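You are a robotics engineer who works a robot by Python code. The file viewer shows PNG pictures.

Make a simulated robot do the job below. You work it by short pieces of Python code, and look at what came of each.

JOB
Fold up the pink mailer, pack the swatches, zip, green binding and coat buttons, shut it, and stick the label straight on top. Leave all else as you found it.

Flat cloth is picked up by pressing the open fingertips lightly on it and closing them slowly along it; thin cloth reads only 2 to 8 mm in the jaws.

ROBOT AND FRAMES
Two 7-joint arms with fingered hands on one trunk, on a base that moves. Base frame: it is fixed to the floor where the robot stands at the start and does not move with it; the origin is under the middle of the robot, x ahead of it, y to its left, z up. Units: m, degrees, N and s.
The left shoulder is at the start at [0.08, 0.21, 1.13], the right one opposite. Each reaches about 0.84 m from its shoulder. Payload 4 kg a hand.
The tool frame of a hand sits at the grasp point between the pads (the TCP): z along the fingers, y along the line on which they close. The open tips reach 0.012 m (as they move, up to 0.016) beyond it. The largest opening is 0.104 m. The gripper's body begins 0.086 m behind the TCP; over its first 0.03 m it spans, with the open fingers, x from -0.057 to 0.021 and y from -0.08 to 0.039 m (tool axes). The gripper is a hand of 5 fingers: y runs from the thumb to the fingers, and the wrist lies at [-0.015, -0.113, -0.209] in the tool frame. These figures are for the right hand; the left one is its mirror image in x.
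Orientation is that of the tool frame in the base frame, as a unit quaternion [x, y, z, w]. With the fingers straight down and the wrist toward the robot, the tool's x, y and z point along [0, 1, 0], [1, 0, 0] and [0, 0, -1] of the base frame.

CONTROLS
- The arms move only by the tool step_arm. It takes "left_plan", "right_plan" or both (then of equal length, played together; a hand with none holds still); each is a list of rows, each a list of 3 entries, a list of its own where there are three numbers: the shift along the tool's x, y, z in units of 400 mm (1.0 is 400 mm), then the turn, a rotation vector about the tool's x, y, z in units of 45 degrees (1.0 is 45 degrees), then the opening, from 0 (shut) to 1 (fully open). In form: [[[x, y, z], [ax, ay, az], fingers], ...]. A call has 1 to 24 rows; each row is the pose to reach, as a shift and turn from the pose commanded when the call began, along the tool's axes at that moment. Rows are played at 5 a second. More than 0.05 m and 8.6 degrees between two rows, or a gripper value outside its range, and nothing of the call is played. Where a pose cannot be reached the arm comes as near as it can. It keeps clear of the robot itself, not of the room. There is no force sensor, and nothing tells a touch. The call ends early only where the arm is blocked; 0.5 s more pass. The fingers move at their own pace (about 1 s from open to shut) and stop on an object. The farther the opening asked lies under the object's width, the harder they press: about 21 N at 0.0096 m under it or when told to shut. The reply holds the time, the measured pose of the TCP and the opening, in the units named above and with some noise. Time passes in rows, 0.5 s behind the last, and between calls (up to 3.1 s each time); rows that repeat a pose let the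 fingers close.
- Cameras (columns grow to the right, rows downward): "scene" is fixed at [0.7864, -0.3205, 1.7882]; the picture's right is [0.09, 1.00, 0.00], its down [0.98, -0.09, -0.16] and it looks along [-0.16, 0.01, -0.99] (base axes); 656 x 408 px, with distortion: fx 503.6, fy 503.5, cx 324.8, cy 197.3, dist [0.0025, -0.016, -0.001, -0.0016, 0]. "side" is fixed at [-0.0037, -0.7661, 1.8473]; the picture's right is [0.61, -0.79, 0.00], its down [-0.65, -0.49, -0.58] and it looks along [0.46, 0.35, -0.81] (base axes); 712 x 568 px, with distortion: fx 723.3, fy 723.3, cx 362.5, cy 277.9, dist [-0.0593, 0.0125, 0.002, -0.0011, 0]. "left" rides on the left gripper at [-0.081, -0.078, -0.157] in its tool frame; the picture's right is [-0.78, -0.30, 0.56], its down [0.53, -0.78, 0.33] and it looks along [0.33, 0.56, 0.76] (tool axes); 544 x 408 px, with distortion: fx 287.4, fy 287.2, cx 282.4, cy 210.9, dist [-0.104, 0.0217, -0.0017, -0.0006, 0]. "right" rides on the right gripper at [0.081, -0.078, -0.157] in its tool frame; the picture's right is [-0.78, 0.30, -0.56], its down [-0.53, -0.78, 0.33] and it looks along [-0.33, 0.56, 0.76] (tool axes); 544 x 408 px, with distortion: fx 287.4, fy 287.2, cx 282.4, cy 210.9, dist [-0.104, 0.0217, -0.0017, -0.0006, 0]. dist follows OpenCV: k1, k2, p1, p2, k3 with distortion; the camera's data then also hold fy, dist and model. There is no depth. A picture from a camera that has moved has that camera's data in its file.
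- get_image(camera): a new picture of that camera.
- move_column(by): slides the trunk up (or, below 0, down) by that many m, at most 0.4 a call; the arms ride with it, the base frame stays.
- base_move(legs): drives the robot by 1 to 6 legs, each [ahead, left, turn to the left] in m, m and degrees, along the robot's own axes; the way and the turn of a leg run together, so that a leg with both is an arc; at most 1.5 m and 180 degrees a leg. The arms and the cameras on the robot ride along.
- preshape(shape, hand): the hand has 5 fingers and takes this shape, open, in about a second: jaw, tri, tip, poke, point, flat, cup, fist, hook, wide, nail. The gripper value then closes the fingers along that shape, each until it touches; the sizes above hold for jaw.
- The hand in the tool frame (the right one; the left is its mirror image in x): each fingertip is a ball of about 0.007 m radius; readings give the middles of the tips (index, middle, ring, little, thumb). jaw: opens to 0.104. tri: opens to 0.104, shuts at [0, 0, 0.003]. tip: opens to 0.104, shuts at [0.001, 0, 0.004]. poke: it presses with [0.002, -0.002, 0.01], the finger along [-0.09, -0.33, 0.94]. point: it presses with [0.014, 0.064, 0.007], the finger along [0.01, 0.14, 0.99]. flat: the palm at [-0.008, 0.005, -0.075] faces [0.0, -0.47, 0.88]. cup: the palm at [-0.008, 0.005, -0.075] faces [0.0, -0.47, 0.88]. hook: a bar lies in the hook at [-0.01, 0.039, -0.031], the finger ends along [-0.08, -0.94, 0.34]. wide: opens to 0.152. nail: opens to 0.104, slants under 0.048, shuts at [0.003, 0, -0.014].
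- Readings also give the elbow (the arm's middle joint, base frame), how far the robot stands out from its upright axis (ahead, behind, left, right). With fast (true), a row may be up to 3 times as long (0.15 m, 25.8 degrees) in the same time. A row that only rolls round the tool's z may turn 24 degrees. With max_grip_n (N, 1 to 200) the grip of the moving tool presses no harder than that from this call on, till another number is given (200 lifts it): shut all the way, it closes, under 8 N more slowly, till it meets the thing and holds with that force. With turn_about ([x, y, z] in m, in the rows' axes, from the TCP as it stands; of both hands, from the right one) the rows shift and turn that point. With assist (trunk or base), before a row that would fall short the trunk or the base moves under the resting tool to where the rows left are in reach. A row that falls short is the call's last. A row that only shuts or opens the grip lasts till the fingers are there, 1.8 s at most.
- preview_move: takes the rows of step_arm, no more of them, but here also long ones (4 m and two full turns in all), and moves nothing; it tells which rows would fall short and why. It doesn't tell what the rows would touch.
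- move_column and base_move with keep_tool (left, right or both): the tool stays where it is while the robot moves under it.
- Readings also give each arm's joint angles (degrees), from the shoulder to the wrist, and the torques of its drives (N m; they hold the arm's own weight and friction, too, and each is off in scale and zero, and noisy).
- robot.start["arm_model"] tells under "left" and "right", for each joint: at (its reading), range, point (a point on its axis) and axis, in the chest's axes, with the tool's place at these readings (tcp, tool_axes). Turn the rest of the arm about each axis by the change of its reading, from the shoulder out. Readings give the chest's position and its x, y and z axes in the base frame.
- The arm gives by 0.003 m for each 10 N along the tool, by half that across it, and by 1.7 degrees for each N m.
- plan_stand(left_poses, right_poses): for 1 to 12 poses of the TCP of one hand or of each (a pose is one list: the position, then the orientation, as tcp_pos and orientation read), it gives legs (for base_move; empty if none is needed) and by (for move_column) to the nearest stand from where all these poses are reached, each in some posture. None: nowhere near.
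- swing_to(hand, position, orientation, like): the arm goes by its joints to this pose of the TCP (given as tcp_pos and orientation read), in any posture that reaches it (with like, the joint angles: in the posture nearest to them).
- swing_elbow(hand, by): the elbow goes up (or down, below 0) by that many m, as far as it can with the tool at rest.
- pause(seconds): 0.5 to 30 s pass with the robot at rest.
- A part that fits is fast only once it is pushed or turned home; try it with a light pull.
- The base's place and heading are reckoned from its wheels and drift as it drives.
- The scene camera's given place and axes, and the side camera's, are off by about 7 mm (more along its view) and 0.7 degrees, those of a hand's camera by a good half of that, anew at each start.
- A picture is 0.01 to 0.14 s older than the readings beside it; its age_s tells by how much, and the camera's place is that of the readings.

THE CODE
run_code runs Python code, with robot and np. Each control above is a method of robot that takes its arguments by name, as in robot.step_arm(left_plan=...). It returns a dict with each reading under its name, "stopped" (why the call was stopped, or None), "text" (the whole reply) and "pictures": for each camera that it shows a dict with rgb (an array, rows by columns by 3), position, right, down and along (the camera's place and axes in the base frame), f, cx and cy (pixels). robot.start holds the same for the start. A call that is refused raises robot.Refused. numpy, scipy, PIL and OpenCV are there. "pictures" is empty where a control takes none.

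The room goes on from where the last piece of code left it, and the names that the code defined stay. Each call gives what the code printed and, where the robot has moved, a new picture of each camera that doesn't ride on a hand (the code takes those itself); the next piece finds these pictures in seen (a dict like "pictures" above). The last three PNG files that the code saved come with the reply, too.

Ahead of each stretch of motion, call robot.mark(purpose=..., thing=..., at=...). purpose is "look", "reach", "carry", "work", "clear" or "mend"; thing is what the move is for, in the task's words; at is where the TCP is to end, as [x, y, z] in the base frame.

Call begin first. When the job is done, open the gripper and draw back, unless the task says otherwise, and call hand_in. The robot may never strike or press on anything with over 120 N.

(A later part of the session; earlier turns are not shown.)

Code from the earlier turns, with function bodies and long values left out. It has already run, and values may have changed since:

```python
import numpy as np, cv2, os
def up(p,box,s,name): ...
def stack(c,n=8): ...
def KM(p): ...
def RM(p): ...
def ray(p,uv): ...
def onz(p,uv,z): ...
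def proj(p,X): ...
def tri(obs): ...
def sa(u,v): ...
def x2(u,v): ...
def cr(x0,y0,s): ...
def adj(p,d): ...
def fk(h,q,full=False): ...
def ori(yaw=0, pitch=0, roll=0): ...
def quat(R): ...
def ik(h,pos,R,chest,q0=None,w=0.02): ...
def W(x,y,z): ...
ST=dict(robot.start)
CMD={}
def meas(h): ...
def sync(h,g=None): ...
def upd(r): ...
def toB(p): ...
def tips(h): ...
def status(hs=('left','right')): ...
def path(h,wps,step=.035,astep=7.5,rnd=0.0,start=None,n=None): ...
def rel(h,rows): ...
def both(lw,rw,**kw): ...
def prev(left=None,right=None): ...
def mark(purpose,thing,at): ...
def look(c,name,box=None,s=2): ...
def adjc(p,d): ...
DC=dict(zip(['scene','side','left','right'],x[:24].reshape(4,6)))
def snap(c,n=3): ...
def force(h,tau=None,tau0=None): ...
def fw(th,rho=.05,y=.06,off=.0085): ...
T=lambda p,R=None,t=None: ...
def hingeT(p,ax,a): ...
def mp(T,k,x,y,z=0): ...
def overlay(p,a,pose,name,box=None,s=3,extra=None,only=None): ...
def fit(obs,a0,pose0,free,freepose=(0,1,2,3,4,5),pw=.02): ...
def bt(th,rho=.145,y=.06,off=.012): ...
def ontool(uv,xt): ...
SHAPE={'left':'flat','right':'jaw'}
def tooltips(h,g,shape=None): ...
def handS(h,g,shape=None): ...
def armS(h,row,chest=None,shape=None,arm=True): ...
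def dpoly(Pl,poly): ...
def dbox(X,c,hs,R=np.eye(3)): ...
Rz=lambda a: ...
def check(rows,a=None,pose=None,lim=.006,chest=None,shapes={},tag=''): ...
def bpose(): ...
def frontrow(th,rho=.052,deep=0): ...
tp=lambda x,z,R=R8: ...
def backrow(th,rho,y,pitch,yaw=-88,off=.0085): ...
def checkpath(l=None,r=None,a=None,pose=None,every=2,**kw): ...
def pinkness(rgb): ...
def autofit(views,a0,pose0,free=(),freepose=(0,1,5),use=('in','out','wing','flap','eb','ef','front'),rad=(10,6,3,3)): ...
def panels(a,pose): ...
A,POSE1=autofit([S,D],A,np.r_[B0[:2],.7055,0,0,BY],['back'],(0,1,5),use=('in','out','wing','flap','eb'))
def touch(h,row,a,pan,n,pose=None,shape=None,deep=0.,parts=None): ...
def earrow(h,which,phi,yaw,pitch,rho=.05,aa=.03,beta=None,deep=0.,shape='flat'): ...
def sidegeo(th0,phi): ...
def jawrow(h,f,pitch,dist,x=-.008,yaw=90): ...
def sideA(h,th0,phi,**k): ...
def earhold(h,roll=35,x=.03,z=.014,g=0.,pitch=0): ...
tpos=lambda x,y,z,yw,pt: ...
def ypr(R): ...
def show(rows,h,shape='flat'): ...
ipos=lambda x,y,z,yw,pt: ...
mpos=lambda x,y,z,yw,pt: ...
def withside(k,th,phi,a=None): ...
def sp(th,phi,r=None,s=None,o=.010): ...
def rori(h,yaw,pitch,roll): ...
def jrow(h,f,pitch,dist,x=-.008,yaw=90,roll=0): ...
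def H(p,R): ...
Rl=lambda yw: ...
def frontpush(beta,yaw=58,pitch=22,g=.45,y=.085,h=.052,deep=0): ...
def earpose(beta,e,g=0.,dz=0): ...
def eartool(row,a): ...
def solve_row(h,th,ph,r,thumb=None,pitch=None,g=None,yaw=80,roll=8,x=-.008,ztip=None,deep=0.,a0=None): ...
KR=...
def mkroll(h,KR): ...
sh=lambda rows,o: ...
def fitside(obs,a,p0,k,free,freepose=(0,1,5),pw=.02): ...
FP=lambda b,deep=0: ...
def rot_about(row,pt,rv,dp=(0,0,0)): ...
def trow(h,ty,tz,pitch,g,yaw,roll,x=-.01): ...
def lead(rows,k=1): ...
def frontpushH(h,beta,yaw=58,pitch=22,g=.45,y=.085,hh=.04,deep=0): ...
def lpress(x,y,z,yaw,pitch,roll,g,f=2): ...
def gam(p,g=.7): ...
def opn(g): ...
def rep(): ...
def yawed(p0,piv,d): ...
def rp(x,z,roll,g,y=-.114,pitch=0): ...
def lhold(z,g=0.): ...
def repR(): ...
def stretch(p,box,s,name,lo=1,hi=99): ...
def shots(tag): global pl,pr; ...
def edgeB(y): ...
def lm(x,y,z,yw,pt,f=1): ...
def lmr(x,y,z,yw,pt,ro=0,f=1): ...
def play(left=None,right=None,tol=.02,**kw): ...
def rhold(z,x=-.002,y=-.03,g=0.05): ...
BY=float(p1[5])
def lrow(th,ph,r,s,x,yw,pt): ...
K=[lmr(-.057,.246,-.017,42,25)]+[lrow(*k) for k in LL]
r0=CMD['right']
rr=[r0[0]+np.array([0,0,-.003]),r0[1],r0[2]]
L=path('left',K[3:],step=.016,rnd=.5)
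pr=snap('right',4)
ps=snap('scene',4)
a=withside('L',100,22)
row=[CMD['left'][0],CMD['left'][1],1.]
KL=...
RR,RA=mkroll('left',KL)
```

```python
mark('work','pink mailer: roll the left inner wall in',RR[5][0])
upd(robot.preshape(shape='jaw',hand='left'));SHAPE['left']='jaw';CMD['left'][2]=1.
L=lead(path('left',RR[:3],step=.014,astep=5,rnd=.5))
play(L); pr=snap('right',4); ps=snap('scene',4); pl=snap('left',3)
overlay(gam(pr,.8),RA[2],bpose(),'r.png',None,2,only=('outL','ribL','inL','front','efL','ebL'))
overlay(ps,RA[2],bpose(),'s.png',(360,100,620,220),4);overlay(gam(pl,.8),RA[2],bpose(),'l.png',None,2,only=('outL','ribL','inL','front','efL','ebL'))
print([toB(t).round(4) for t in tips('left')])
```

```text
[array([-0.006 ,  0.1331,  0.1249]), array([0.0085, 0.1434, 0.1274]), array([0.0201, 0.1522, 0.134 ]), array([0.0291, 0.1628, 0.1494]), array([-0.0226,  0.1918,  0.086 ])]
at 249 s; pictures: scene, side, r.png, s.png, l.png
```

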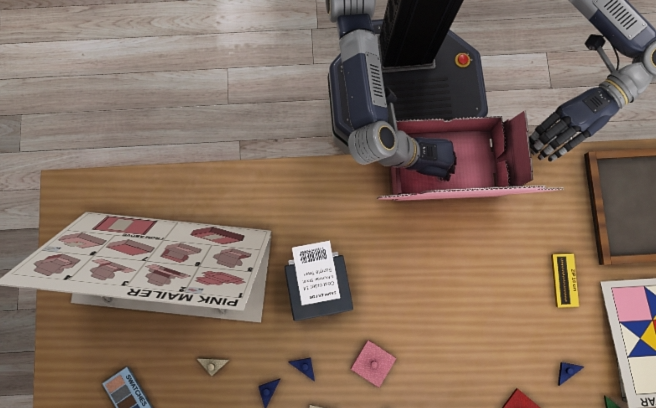

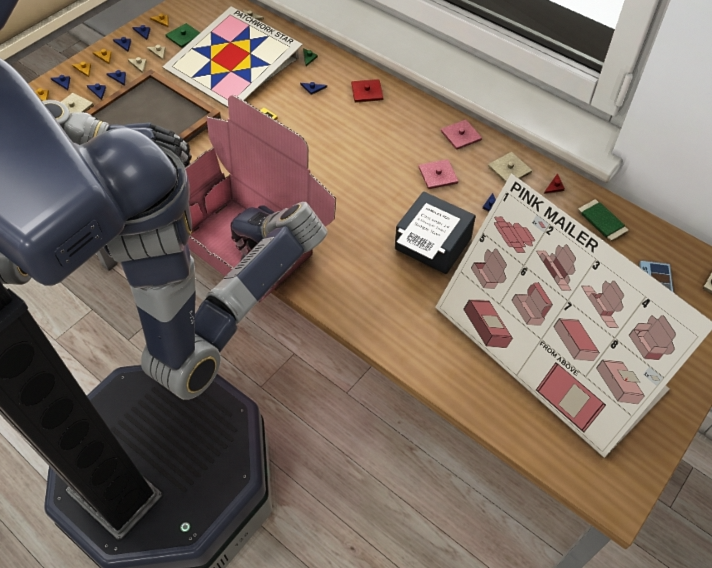

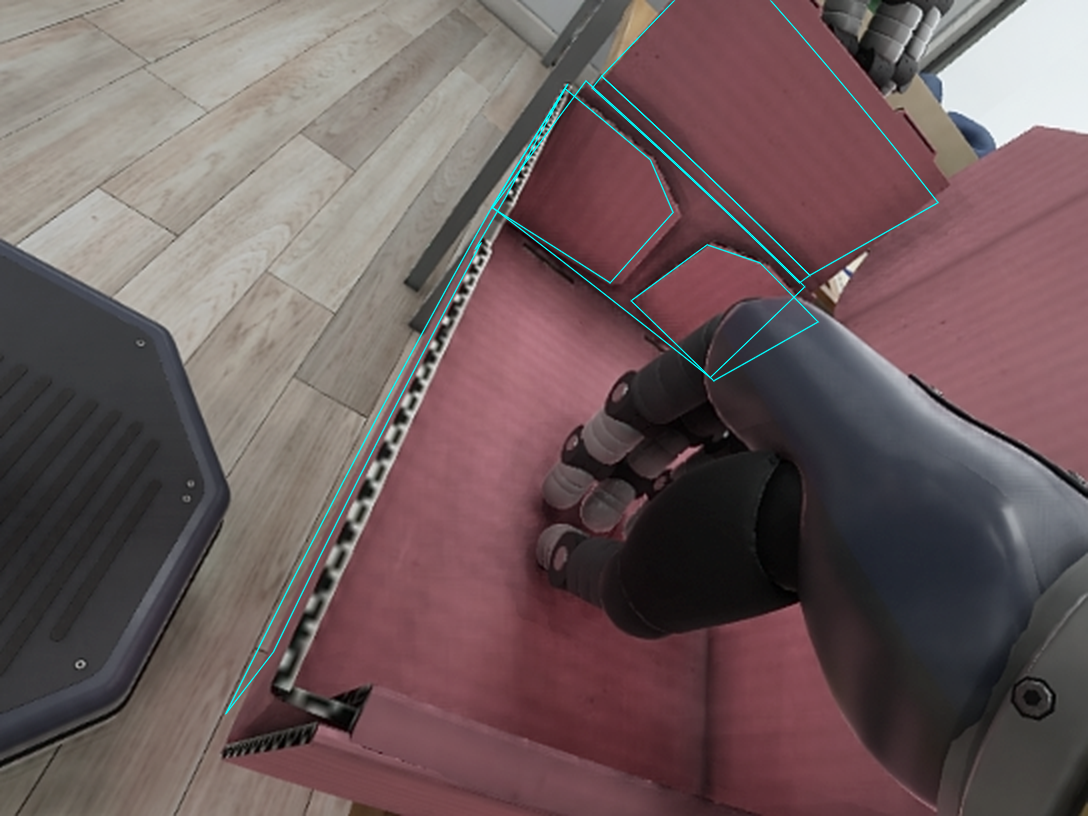

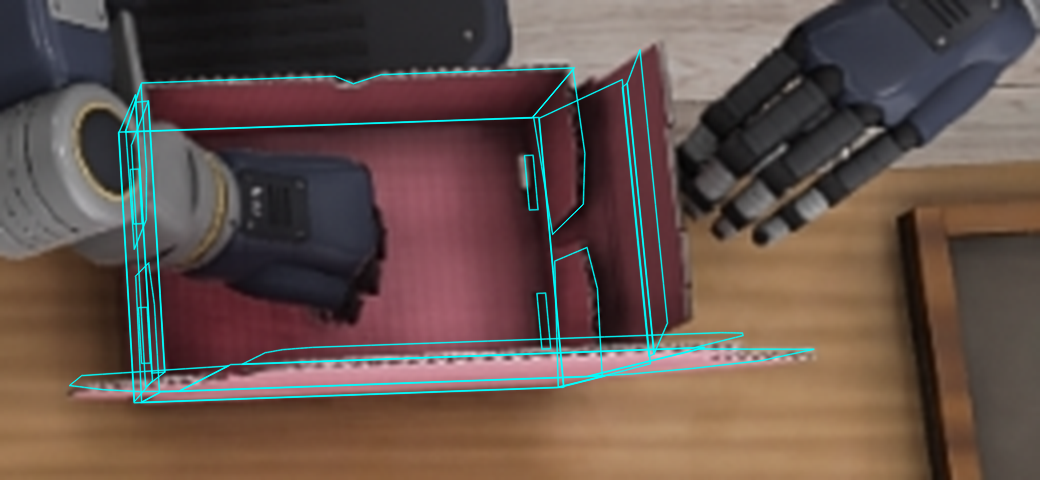

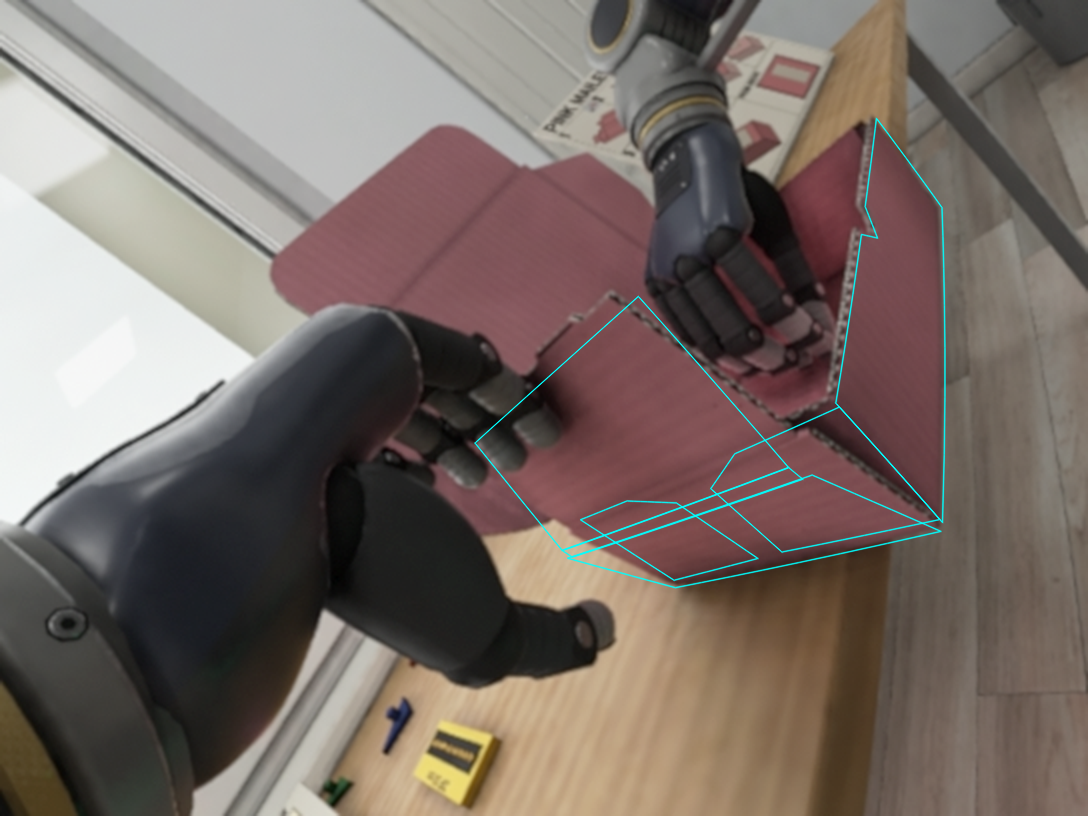

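```python
KL2=[dict(th=92,ph=22,r=.052,pitch=29,g=.55,yaw=65,roll=14,x=-.013),dict(th=93,ph=45,r=.051,pitch=29,g=.54,yaw=70,roll=13,x=-.012),dict(th=92,ph=70,r=.051,thumb=(.137,.066),yaw=75,roll=12,x=-.01)]+KR[5:]
A.update(efL=92,ebL=92)
RR,RA=mkroll('left',KL2)
L=lead(path('left',RR[:3],step=.012,astep=5,rnd=.5))
play(L); pr=snap('right',4); ps=snap('scene',4); pl=snap('left',3)
overlay(gam(pr,.8),RA[2],bpose(),'r.png',None,2,only=('outL','ribL','inL','front','efL','ebL'))
overlay(ps,RA[2],bpose(),'s.png',(360,100,620,220),4);overlay(gam(pl,.8),RA[2],bpose(),'l.png',None,2,only=('outL','ribL','inL','front','efL','ebL'))
print([toB(t).round(4) for t in tips('left')])
```

```text
[-0.013  0.134  0.112] [-64.  35.  13.] 0.55 [-17. -20.  30. 107.  82. -75. -98.] 22 l/inL:indexTip+1
[-0.012  0.112  0.103] [-70.  34.  12.] 0.54 [-23. -17.  30. 105.  79. -76. -97.] 45 l/inL:indexTip+1
[-0.01   0.102  0.087] [-75.  28.  12.] 0.63 [-28. -14.  32. 104.  72. -78. -95.] 70 l/inL:indexTip+1,middleTip+5
[-0.008  0.098  0.074] [-80.  26.  10.] 0.56 [-32.  -9.  37.  99.  68. -84. -95.] 90 l/outL:thumbTip+2 | l/inL:indexTip+1,middleTip+4
[-0.009  0.095  0.059] [-83.  13.   9.] 0.49 [-38.  -7.  35. 103.  53. -84. -87.] 115 l/outL:thumbTip+0 | l/inL:indexTip+1,middleTip+3
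[-0.009  0.099  0.046] [-87.   3.   6.] 0.37 [-43.  -1.  37. 101.  40. -90. -82.] 140 l/efL:thumbTip+6 | l/outL:thumbTip-0 | l/inL:indexTip+1,middleTip+2,ringTip+5
[-0.009  0.105  0.037] [-89.  -3.   4.] 0.26 [-44.   2.  37.  99.  33. -93. -82.] 160 l/efL:thumbTip+6 | l/outL:thumbTip-0,thumb+6 | l/inL:indexTip+1,middleTip+1,ringTip+4
[-0.009  0.111  0.031] [-90.  -5.   3.] 0.15 [-44.   3.  37.  98.  30. -94. -83.] 176 l/efL:thumbTip+6 | l/outL:thumbTip-0,thumb+6 | l/inL:indexTip+1,middleTip+1,ringTip+3
[array([-0.0065,  0.0605,  0.1002]), array([0.0092, 0.0684, 0.103 ]), array([0.0234, 0.0737, 0.1094]), array([0.0351, 0.0805, 0.1243]), array([-0.0135,  0.1356,  0.0652])]
at 250 s; pictures: scene, side, r.png, s.png, l.png
```

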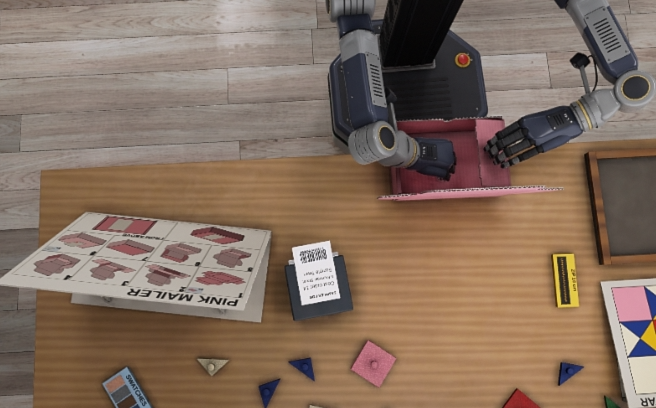

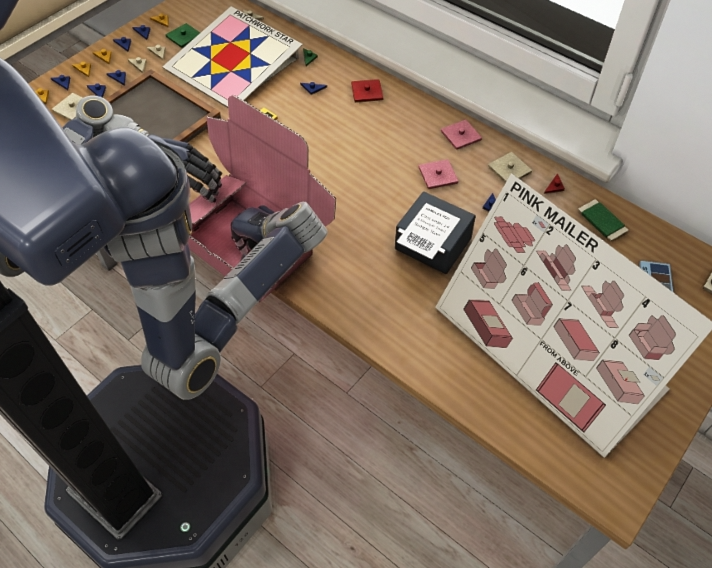

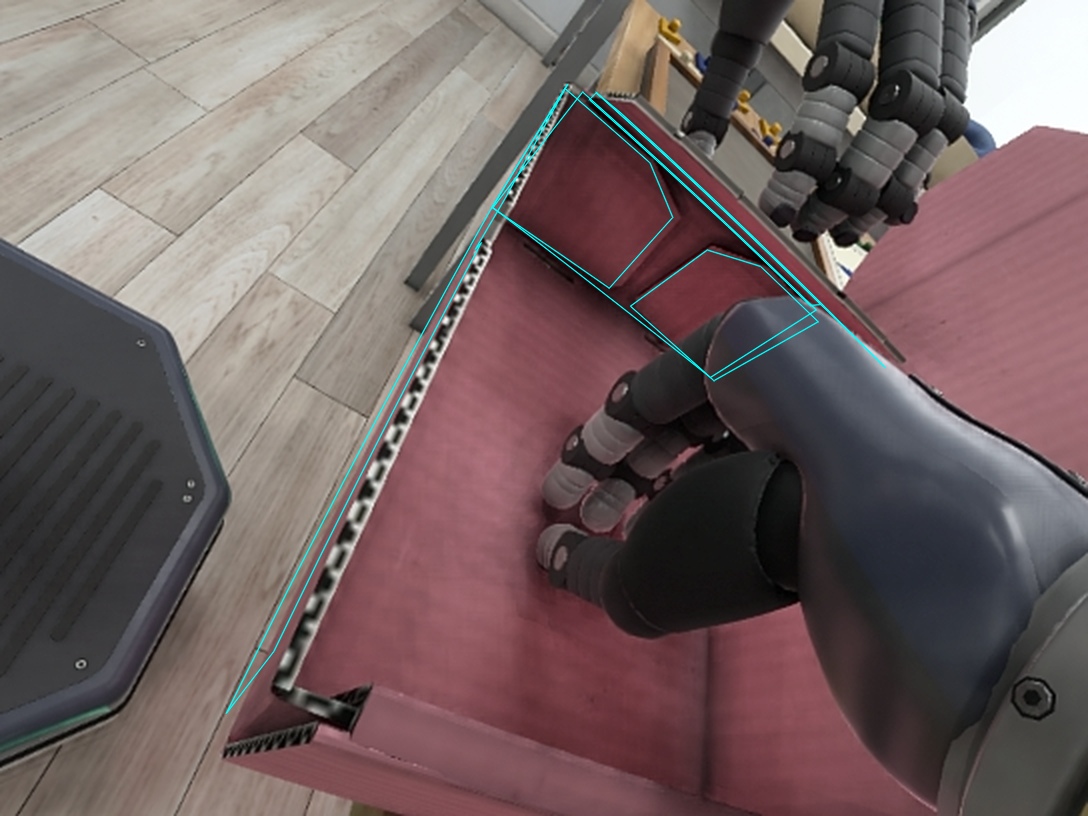

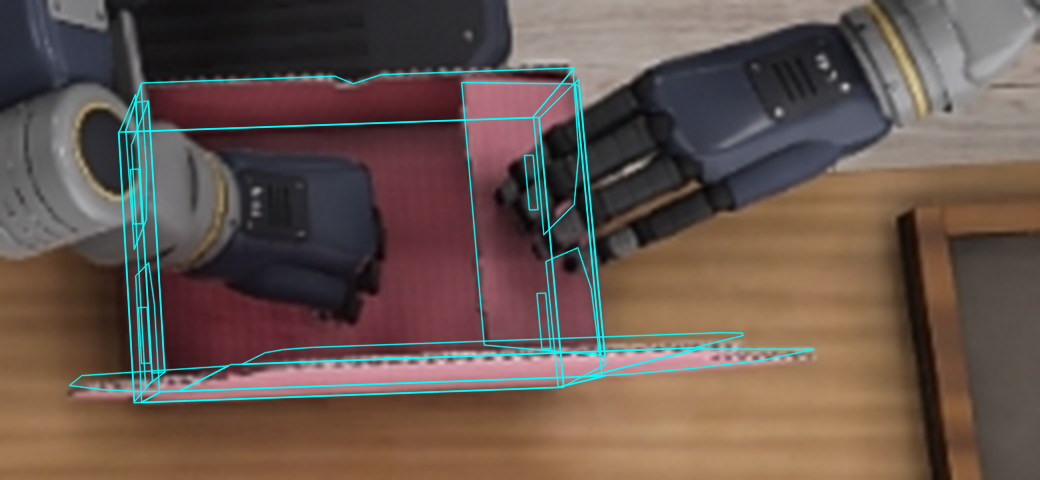

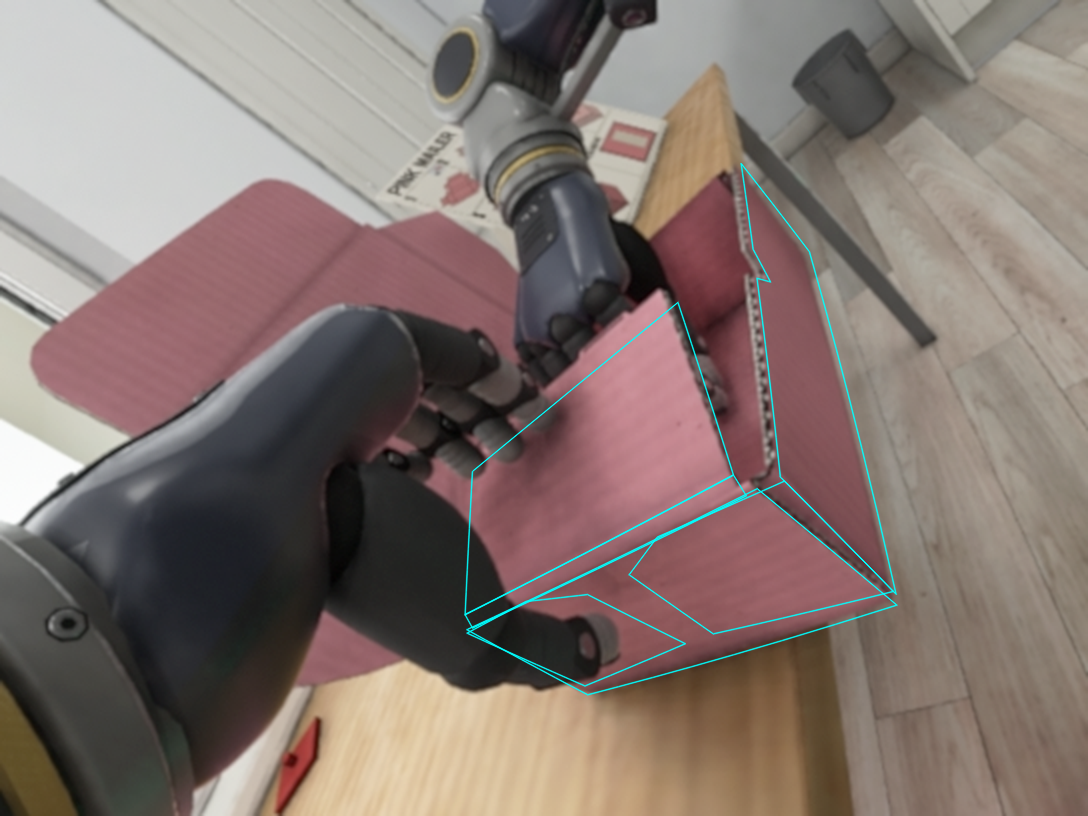

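```python
L=lead(path('left',RR[3:7],step=.009,astep=4,rnd=.5))
print(len(L),[round(r[2],2) for r in L])
tauL0=list(ST['left_joint torques'])
play(L); pr=snap('right',4); ps=snap('scene',4); pl=snap('left',3)
overlay(gam(pr,.7),RA[6],bpose(),'r.png',(200,20,440,220),4,only=('outL','ribL','inL','front','efL','ebL','slotL'))
overlay(ps,RA[6],bpose(),'s.png',(360,100,620,220),4);overlay(gam(pl,.8),RA[6],bpose(),'l.png',None,2,only=('outL','ribL','inL','front','efL','ebL'))
print([toB(t).round(4) for t in tips('left')]);status(['left'])
```

```text
9 [0.55, 0.53, 0.51, 0.48, 0.44, 0.4, 0.34, 0.26, 0.26]
[array([-0.0121,  0.0802,  0.0294]), array([0.0039, 0.0797, 0.0314]), array([0.0191, 0.0835, 0.0362]), array([0.0346, 0.0827, 0.0488]), array([-0.0085,  0.1241,  0.0342])]
t 252.8 stopped None chest [0.2105, -0.0002, 1.1795]
left tcp [0.5608 0.0671 0.74  ] B [-0.0086  0.105   0.0352] err mm [ 0.4 -0.1 -1.5] ang [0.  0.  0.2] w 0.0332
   q [16.4, 1.3, -25.1, 99.9, 34.0, -92.0, -80.3] tau [0.11, 3.44, 0.2, 5.17, 0.18, -0.18, 0.02] elbow [0.2758, 0.2164, 0.8786]
at 253 s; pictures: scene, side, r.png, s.png, l.png
```

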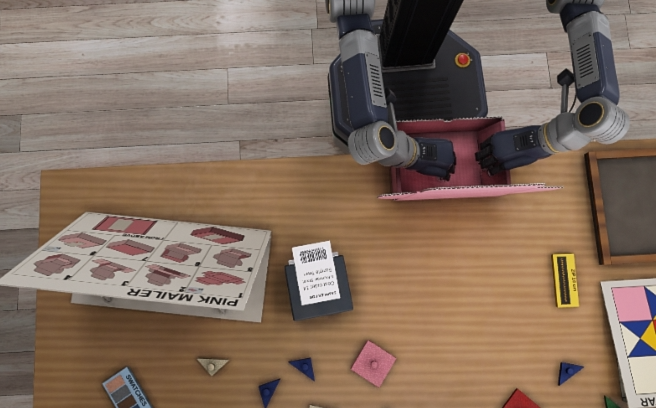

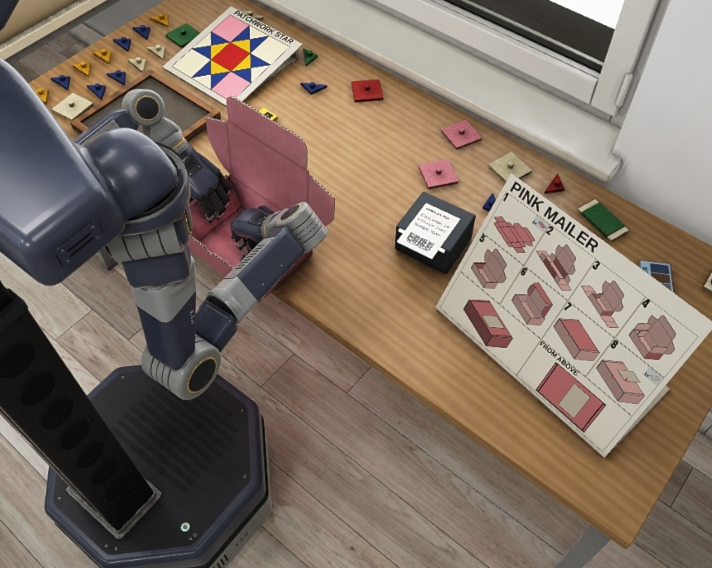

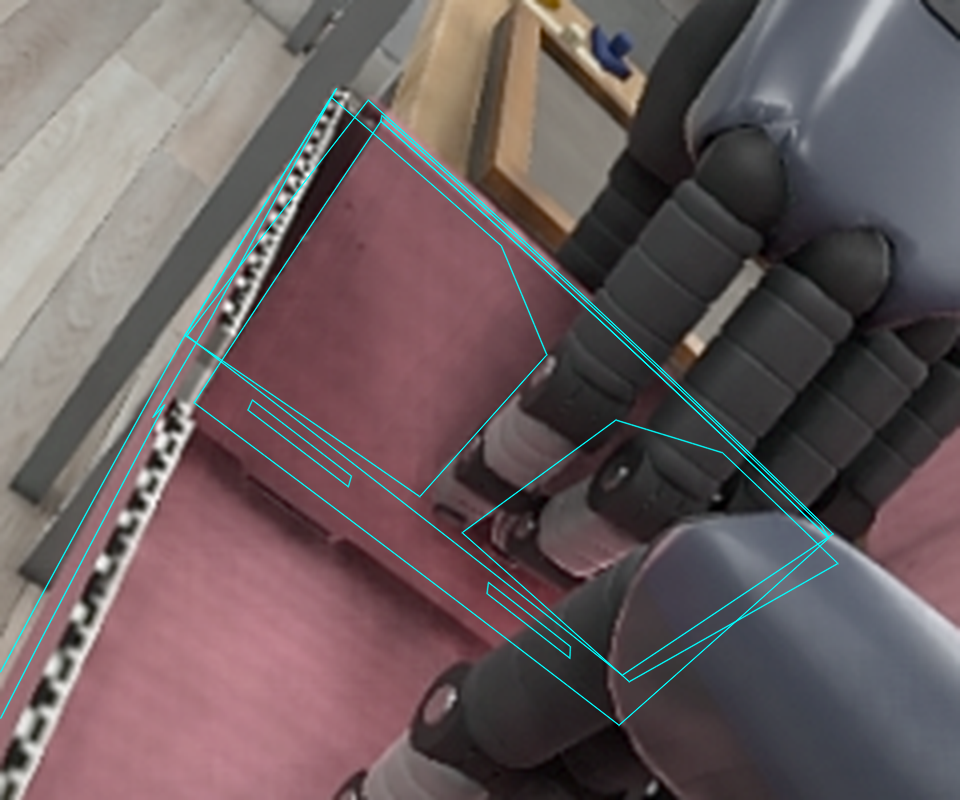

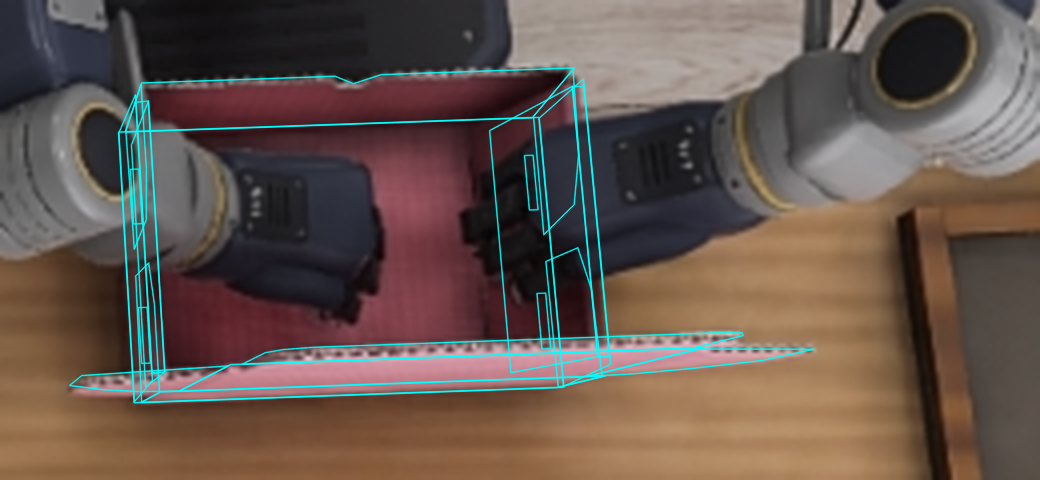

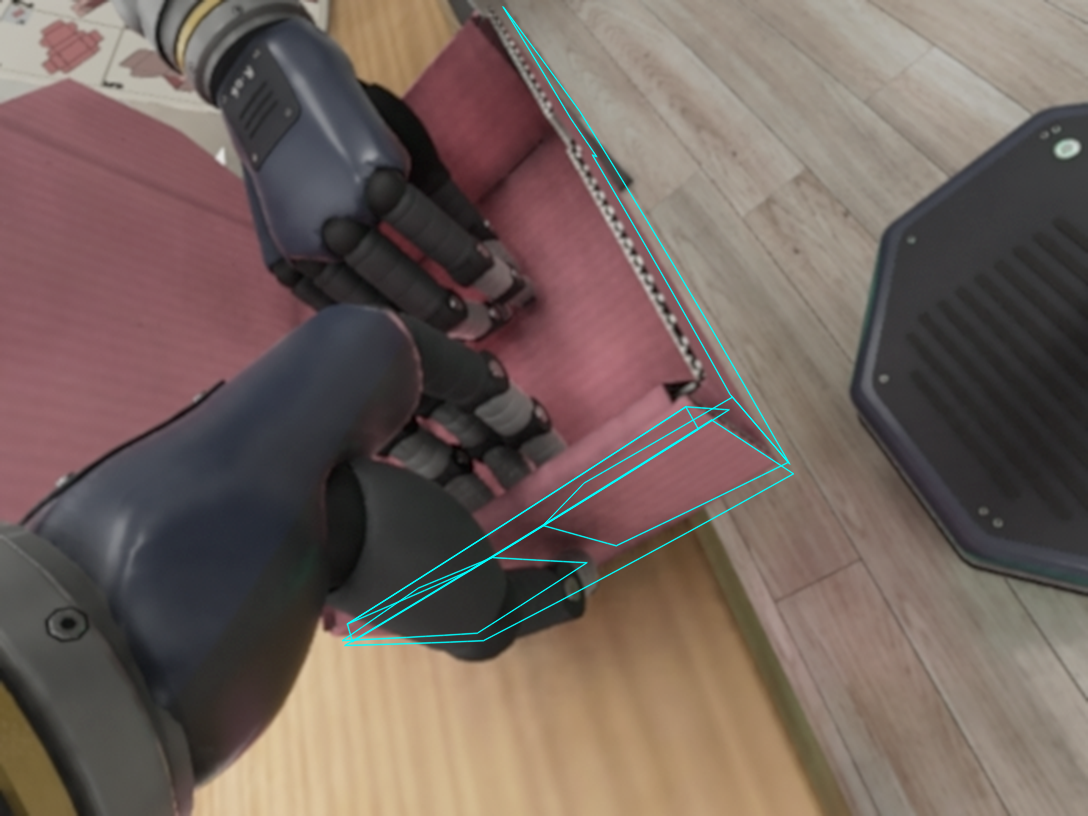

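```python
def lp(x,z,roll,g,y=.1135,pitch=0): return [W(x,y,z),rori('left',90,pitch,roll),g]
r0=CMD['right']; d=Rz(BY)@np.array([.040,0,0])
tgt=lp(.031+.035,.030,45,.28,y=.1105)
L=path('left',[tgt],n=9); R=path('right',[[r0[0]+d+np.array([0,0,.002]),r0[1],r0[2]]],n=9)
p2=bpose();p2[:3]=W(.035,0,0);check({'left':L[-1],'right':R[-1]},withside('L',90,165),p2,lim=.004)
prev(L,R)
```

```text
l/outL:palm+4 | l/ribL:palm+1 | l/inL:indexTip-1,palm+2,middleTip+2 | r/table:thumbTip-5,middleTip-2,indexTip-2,ringTip+2 | r/base:thumbTip-8,middleTip-5,indexTip-5,ringTip-1 | hands middle-middle 52
left every row is in reach
left fingertips at the last pose, as now bent (base frame): [[0.635, 0.045, 0.728], [0.646, 0.043, 0.739], [0.655, 0.046, 0.753], [0.658, 0.045, 0.773], [0.639, 0.087, 0.732]]
right every row is in reach
right fingertips at the last pose, as now bent (base frame): [[0.585, -0.06, 0.707], [0.602, -0.061, 0.707], [0.619, -0.063, 0.711], [0.633, -0.065, 0.723], [0.591, -0.08, 0.705]]
at 253 s; pictures: scene, side
```

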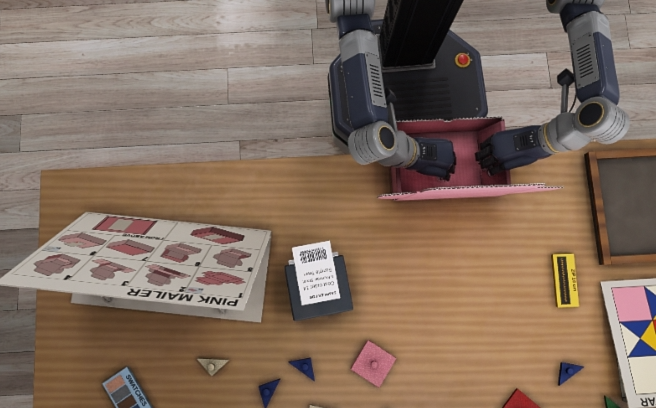

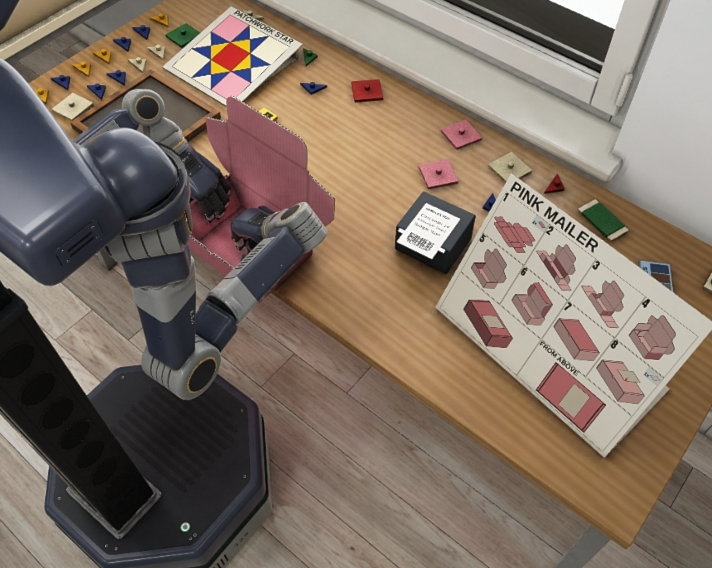

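```python
tgt=lp(.031+.035,.032,45,.30,y=.1105)
L=path('left',[tgt],n=9)
mark('work','pink mailer: slide it onto the table, left inner wall in',tgt[0])
play(L,R); status(); tauL0=list(ST['left_joint torques'])
pr=snap('right',5); ps=snap('scene',4); pl=snap('left',4); a=withside('L',90,160)
overlay(gam(pr,.7),a,p2,'r.png',(200,20,440,220),4,only=('outL','ribL','inL','front','slotL'))
overlay(ps,a,p2,'s.png',(360,110,590,230),5);overlay(gam(pl,.8),a,p2,'l.png',None,2,only=('outL','ribL','inL','front'))
```

```text
t 255.2 stopped None chest [0.2087, -0.0002, 1.18]
left tcp [0.6356 0.0701 0.7387] B [0.0659 0.1119 0.0339] err mm [-0.   1.4  1.9] ang [ 0.  -0.2 -0. ] w 0.031
   q [18.3, -13.6, -18.5, 99.9, 45.3, -55.8, -126.3] tau [0.52, 2.5, 0.14, 6.25, 0.55, 0.65, 0.06] elbow [0.2009, 0.1871, 0.8937]
right tcp [ 0.5894 -0.068   0.7162] B [ 0.0271 -0.0284  0.0114] err mm [-1.1  2.7  7.4] ang [ 0.2 -0.1  0.1] w 0.006
   q [-44.2, 6.8, 50.8, 86.1, 42.0, -91.5, -90.8] tau [0.74, 0.06, 1.23, 1.96, -1.19, 0.94, -0.51] elbow [0.2975, -0.1857, 0.8798]
at 255 s; pictures: scene, side, r.png, s.png, l.png
```

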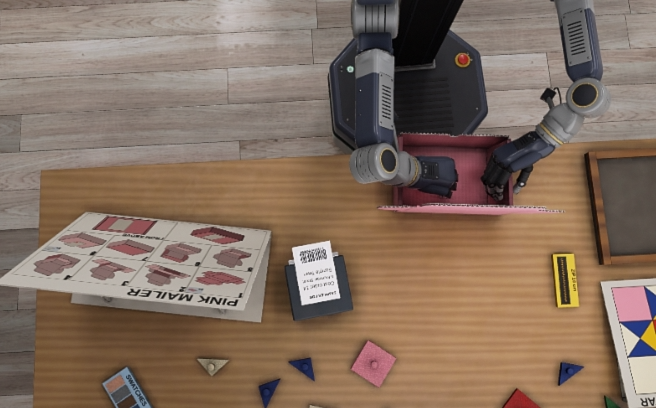

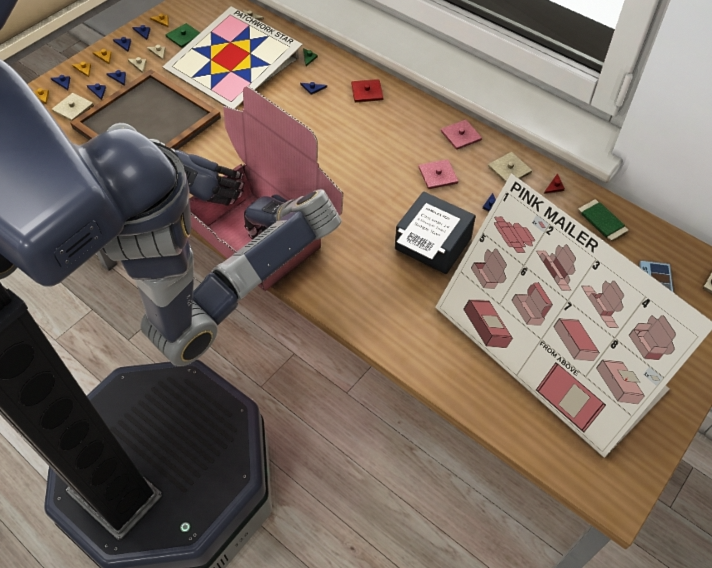

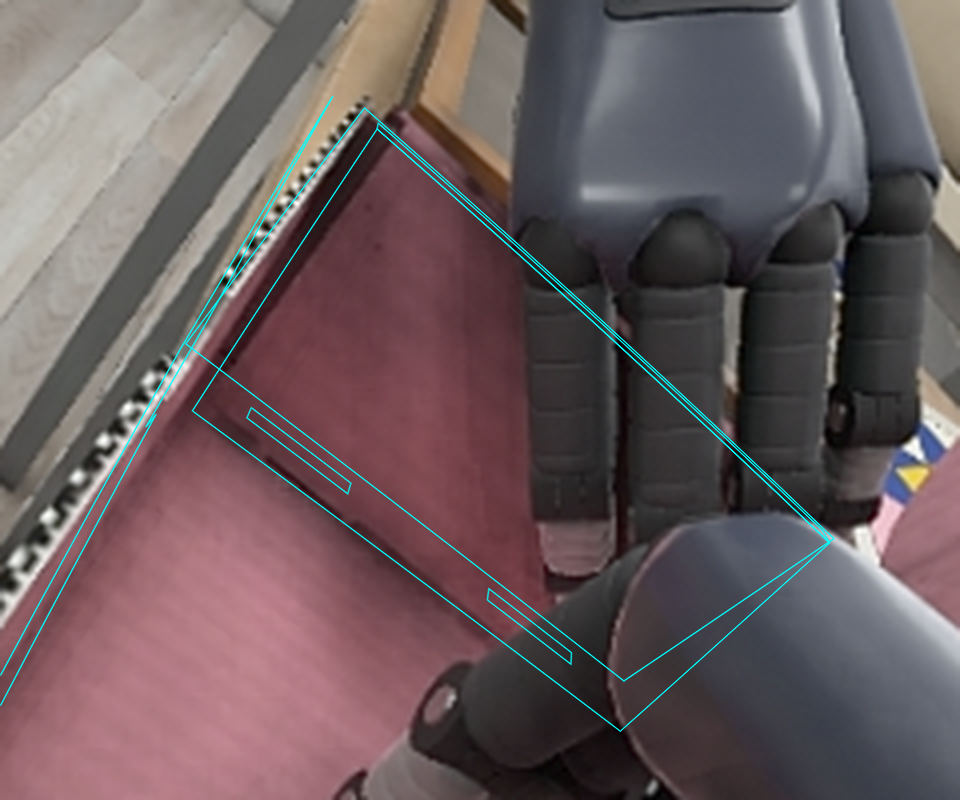

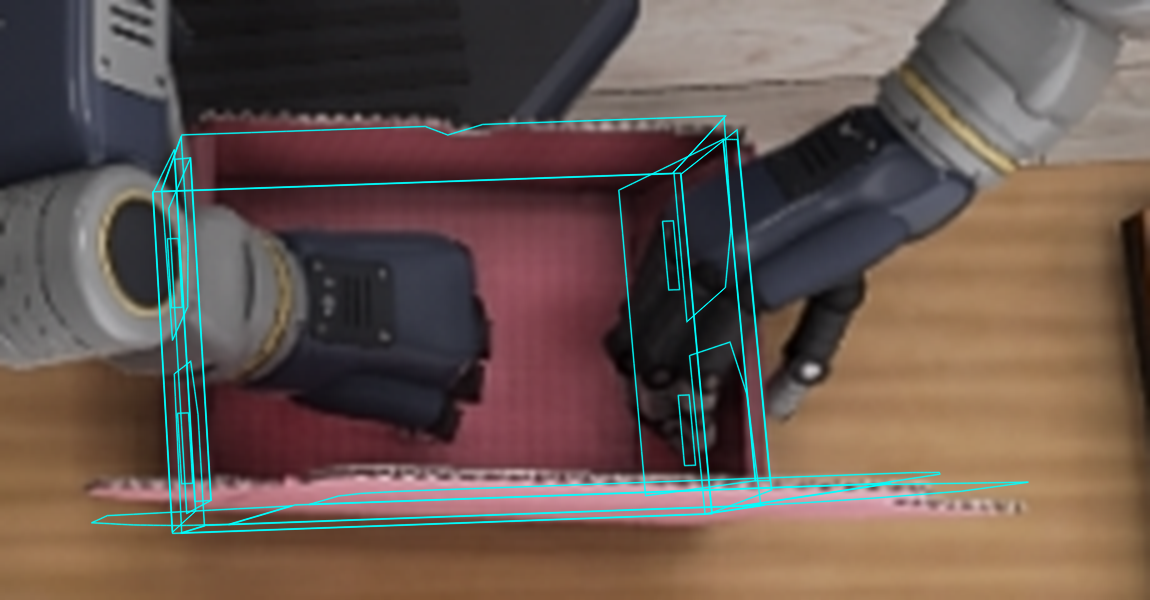

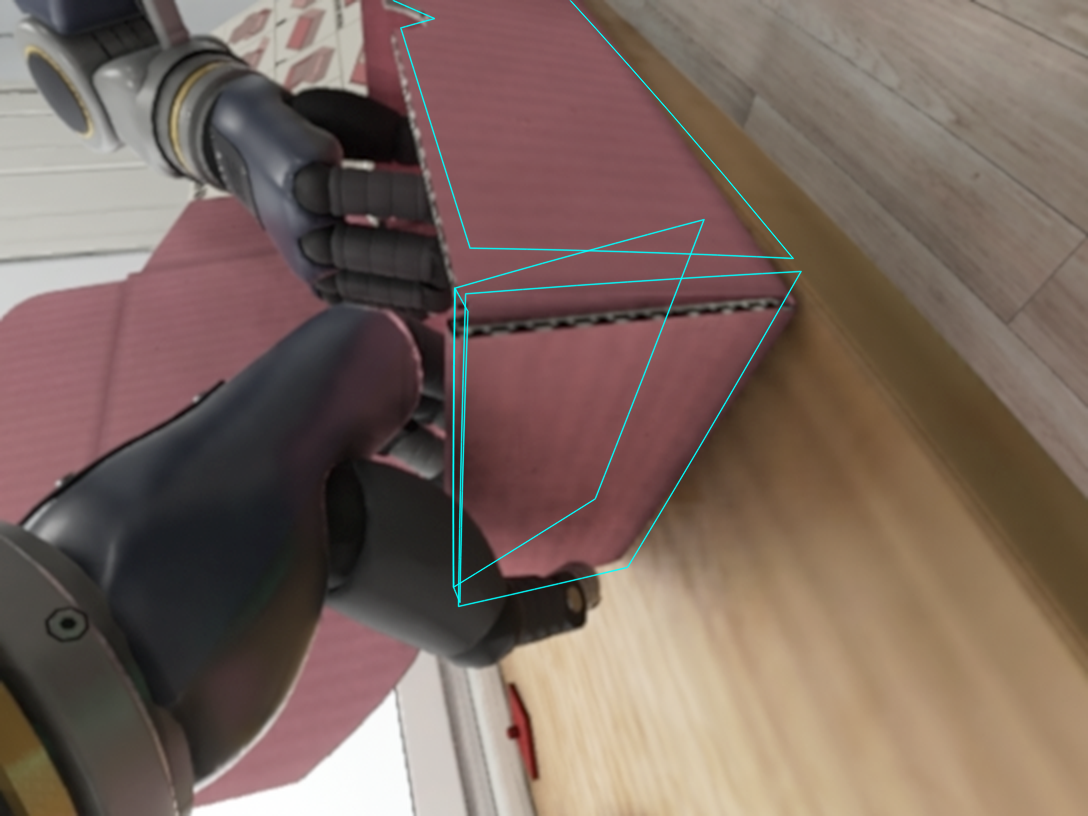

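```python
c=cr(360,110,5);c2=cr(200,20,4)
obs=[(ps,c(200,114),('front',-.145,-.1133,-.0014)),(ps,c(742,128),('front',-.145,.1133,-.0014)),(pr,c2(368,100),('front',-.145,.1133,-.0014)),
 (pl,x2(794,305),('outL',-.0755,.117,-.0028)),(pl,x2(453,337),('outL',-.0755,.1865,-.0028)),(pl,x2(622,558),('outL',.0755,.117,-.0028))]
a,p1=fit(obs,a,p2,['outL'],(0,1,5),pw=.05)
overlay(ps,a,p1,'s.png',(360,110,590,230),5);stretch(pl,(200,140,260,200),14,'l.png');stretch(pr,(240,105,320,185),11,'r.png')
B0=p1[:3].copy();BY=float(p1[5]);print([toB(t).round(4) for t in tips('left')],toB(meas('left')[0]),ypr(meas('left')[1]),[round(edgeB(y),4) for y in (-.117,.117)])
```

```text
{'outL': np.float64(90.0)} [ 0.5974 -0.044   0.7048  0.      0.     -6.7978] res [3.2 2.6 4.  0.7 8.9 1.9]
[array([0.0246, 0.0951, 0.0265]), array([0.0368, 0.0956, 0.039 ]), array([0.0449, 0.0965, 0.0533]), array([0.0478, 0.0946, 0.0724]), array([0.0262, 0.141 , 0.0312])] [0.0245 0.1178 0.0339] [-86.  -0.  45.] [np.float64(-0.0598), np.float64(-0.079)]
at 255 s; pictures: s.png, l.png, r.png
```

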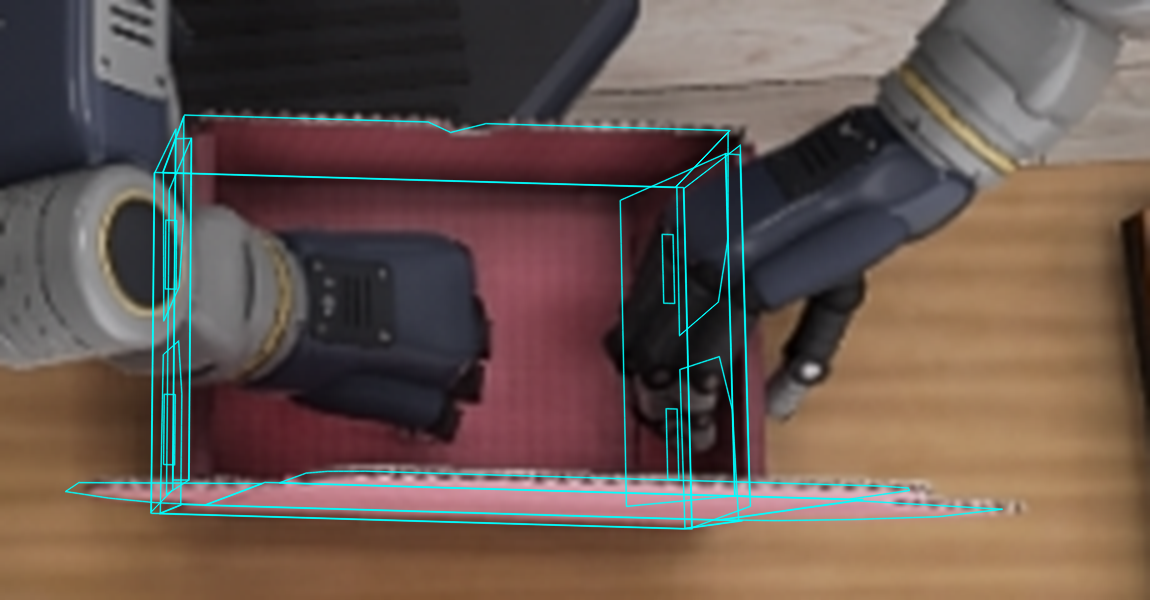

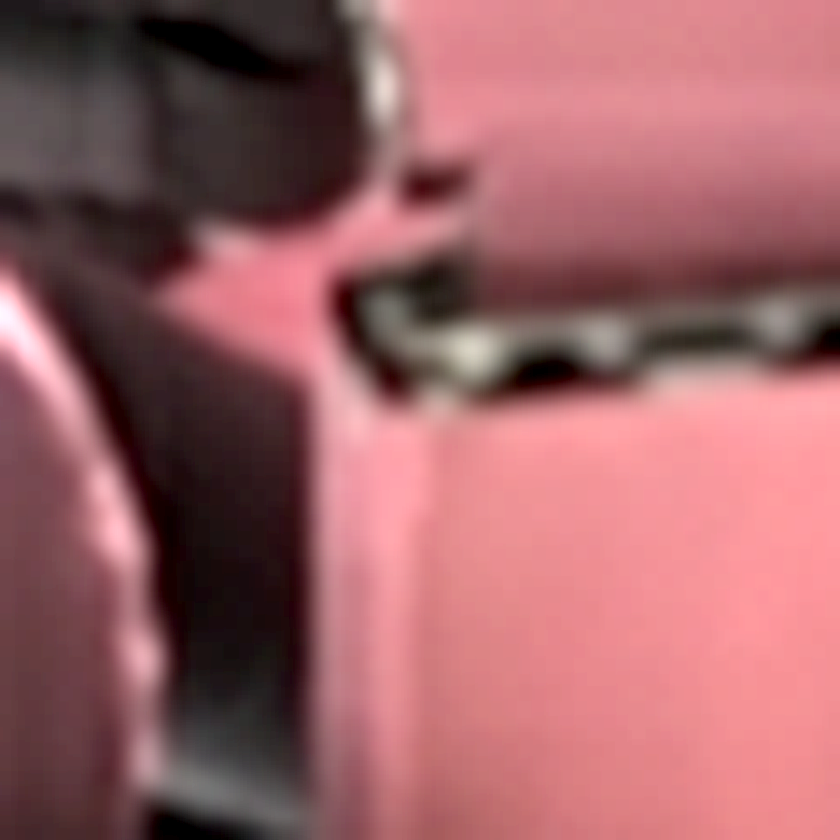

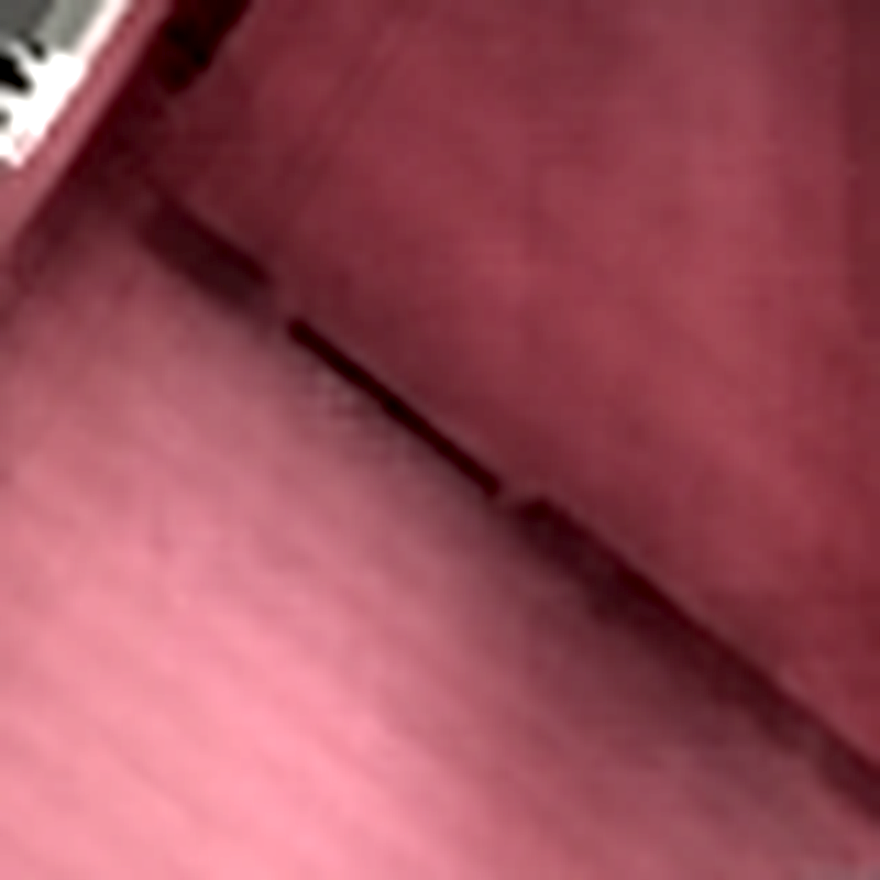

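```python
obs=[(ps,c(200,114),('front',-.145,-.1133,-.0014)),(ps,c(742,128),('front',-.145,.1133,-.0014)),(pr,c2(368,100),('front',-.145,.1133,-.0014)),(ps,c(88,490),('wingR',.261,-.166)),(ps,c(1024,510),('wingL',.261,.166)),(ps,c(168,512),('outR',.0755,-.117,-.0028))]
a,p1=fit(obs,a,p2,['front','back'],(0,1,5),pw=.05)
overlay(ps,a,p1,'s.png',(360,110,590,230),5);overlay(gam(pr,.7),a,p1,'r.png',None,2,only=('out','rib','in','front','slotL'))
B0=p1[:3].copy();BY=float(p1[5]);print([toB(t).round(4) for t in tips('left')],toB(meas('left')[0]),ypr(meas('left')[1]),[round(edgeB(y),4) for y in (-.117,.117)])
print(DC)
```

```text
{'front': np.float64(86.9), 'back': np.float64(84.7)} [ 0.5972 -0.0366  0.7048  0.      0.     -6.5089] res [0.4 0.8 1.5 2.4 0.2 1.2]
[array([0.026 , 0.0877, 0.0265]), array([0.0383, 0.0881, 0.039 ]), array([0.0464, 0.089 , 0.0533]), array([0.0493, 0.0871, 0.0724]), array([0.0279, 0.1335, 0.0312])] [0.0261 0.1104 0.0339] [-87.  -0.  45.] [np.float64(-0.0599), np.float64(-0.0779)]
{'scene': array([ 0.0008,  0.0017,  0.0028, -0.0034, -0.0017,  0.0004]), 'side': array([ 0.0004,  0.0014, -0.0032,  0.0019,  0.0036, -0.0019]), 'left': array([ 0.0017,  0.0002, -0.0042, -0.0085, -0.002 , -0.0085]), 'right': array([-0.0011,  0.0005, -0.0002, -0.0084, -0.0069,  0.0018])}
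at 255 s; pictures: s.png, r.png
```

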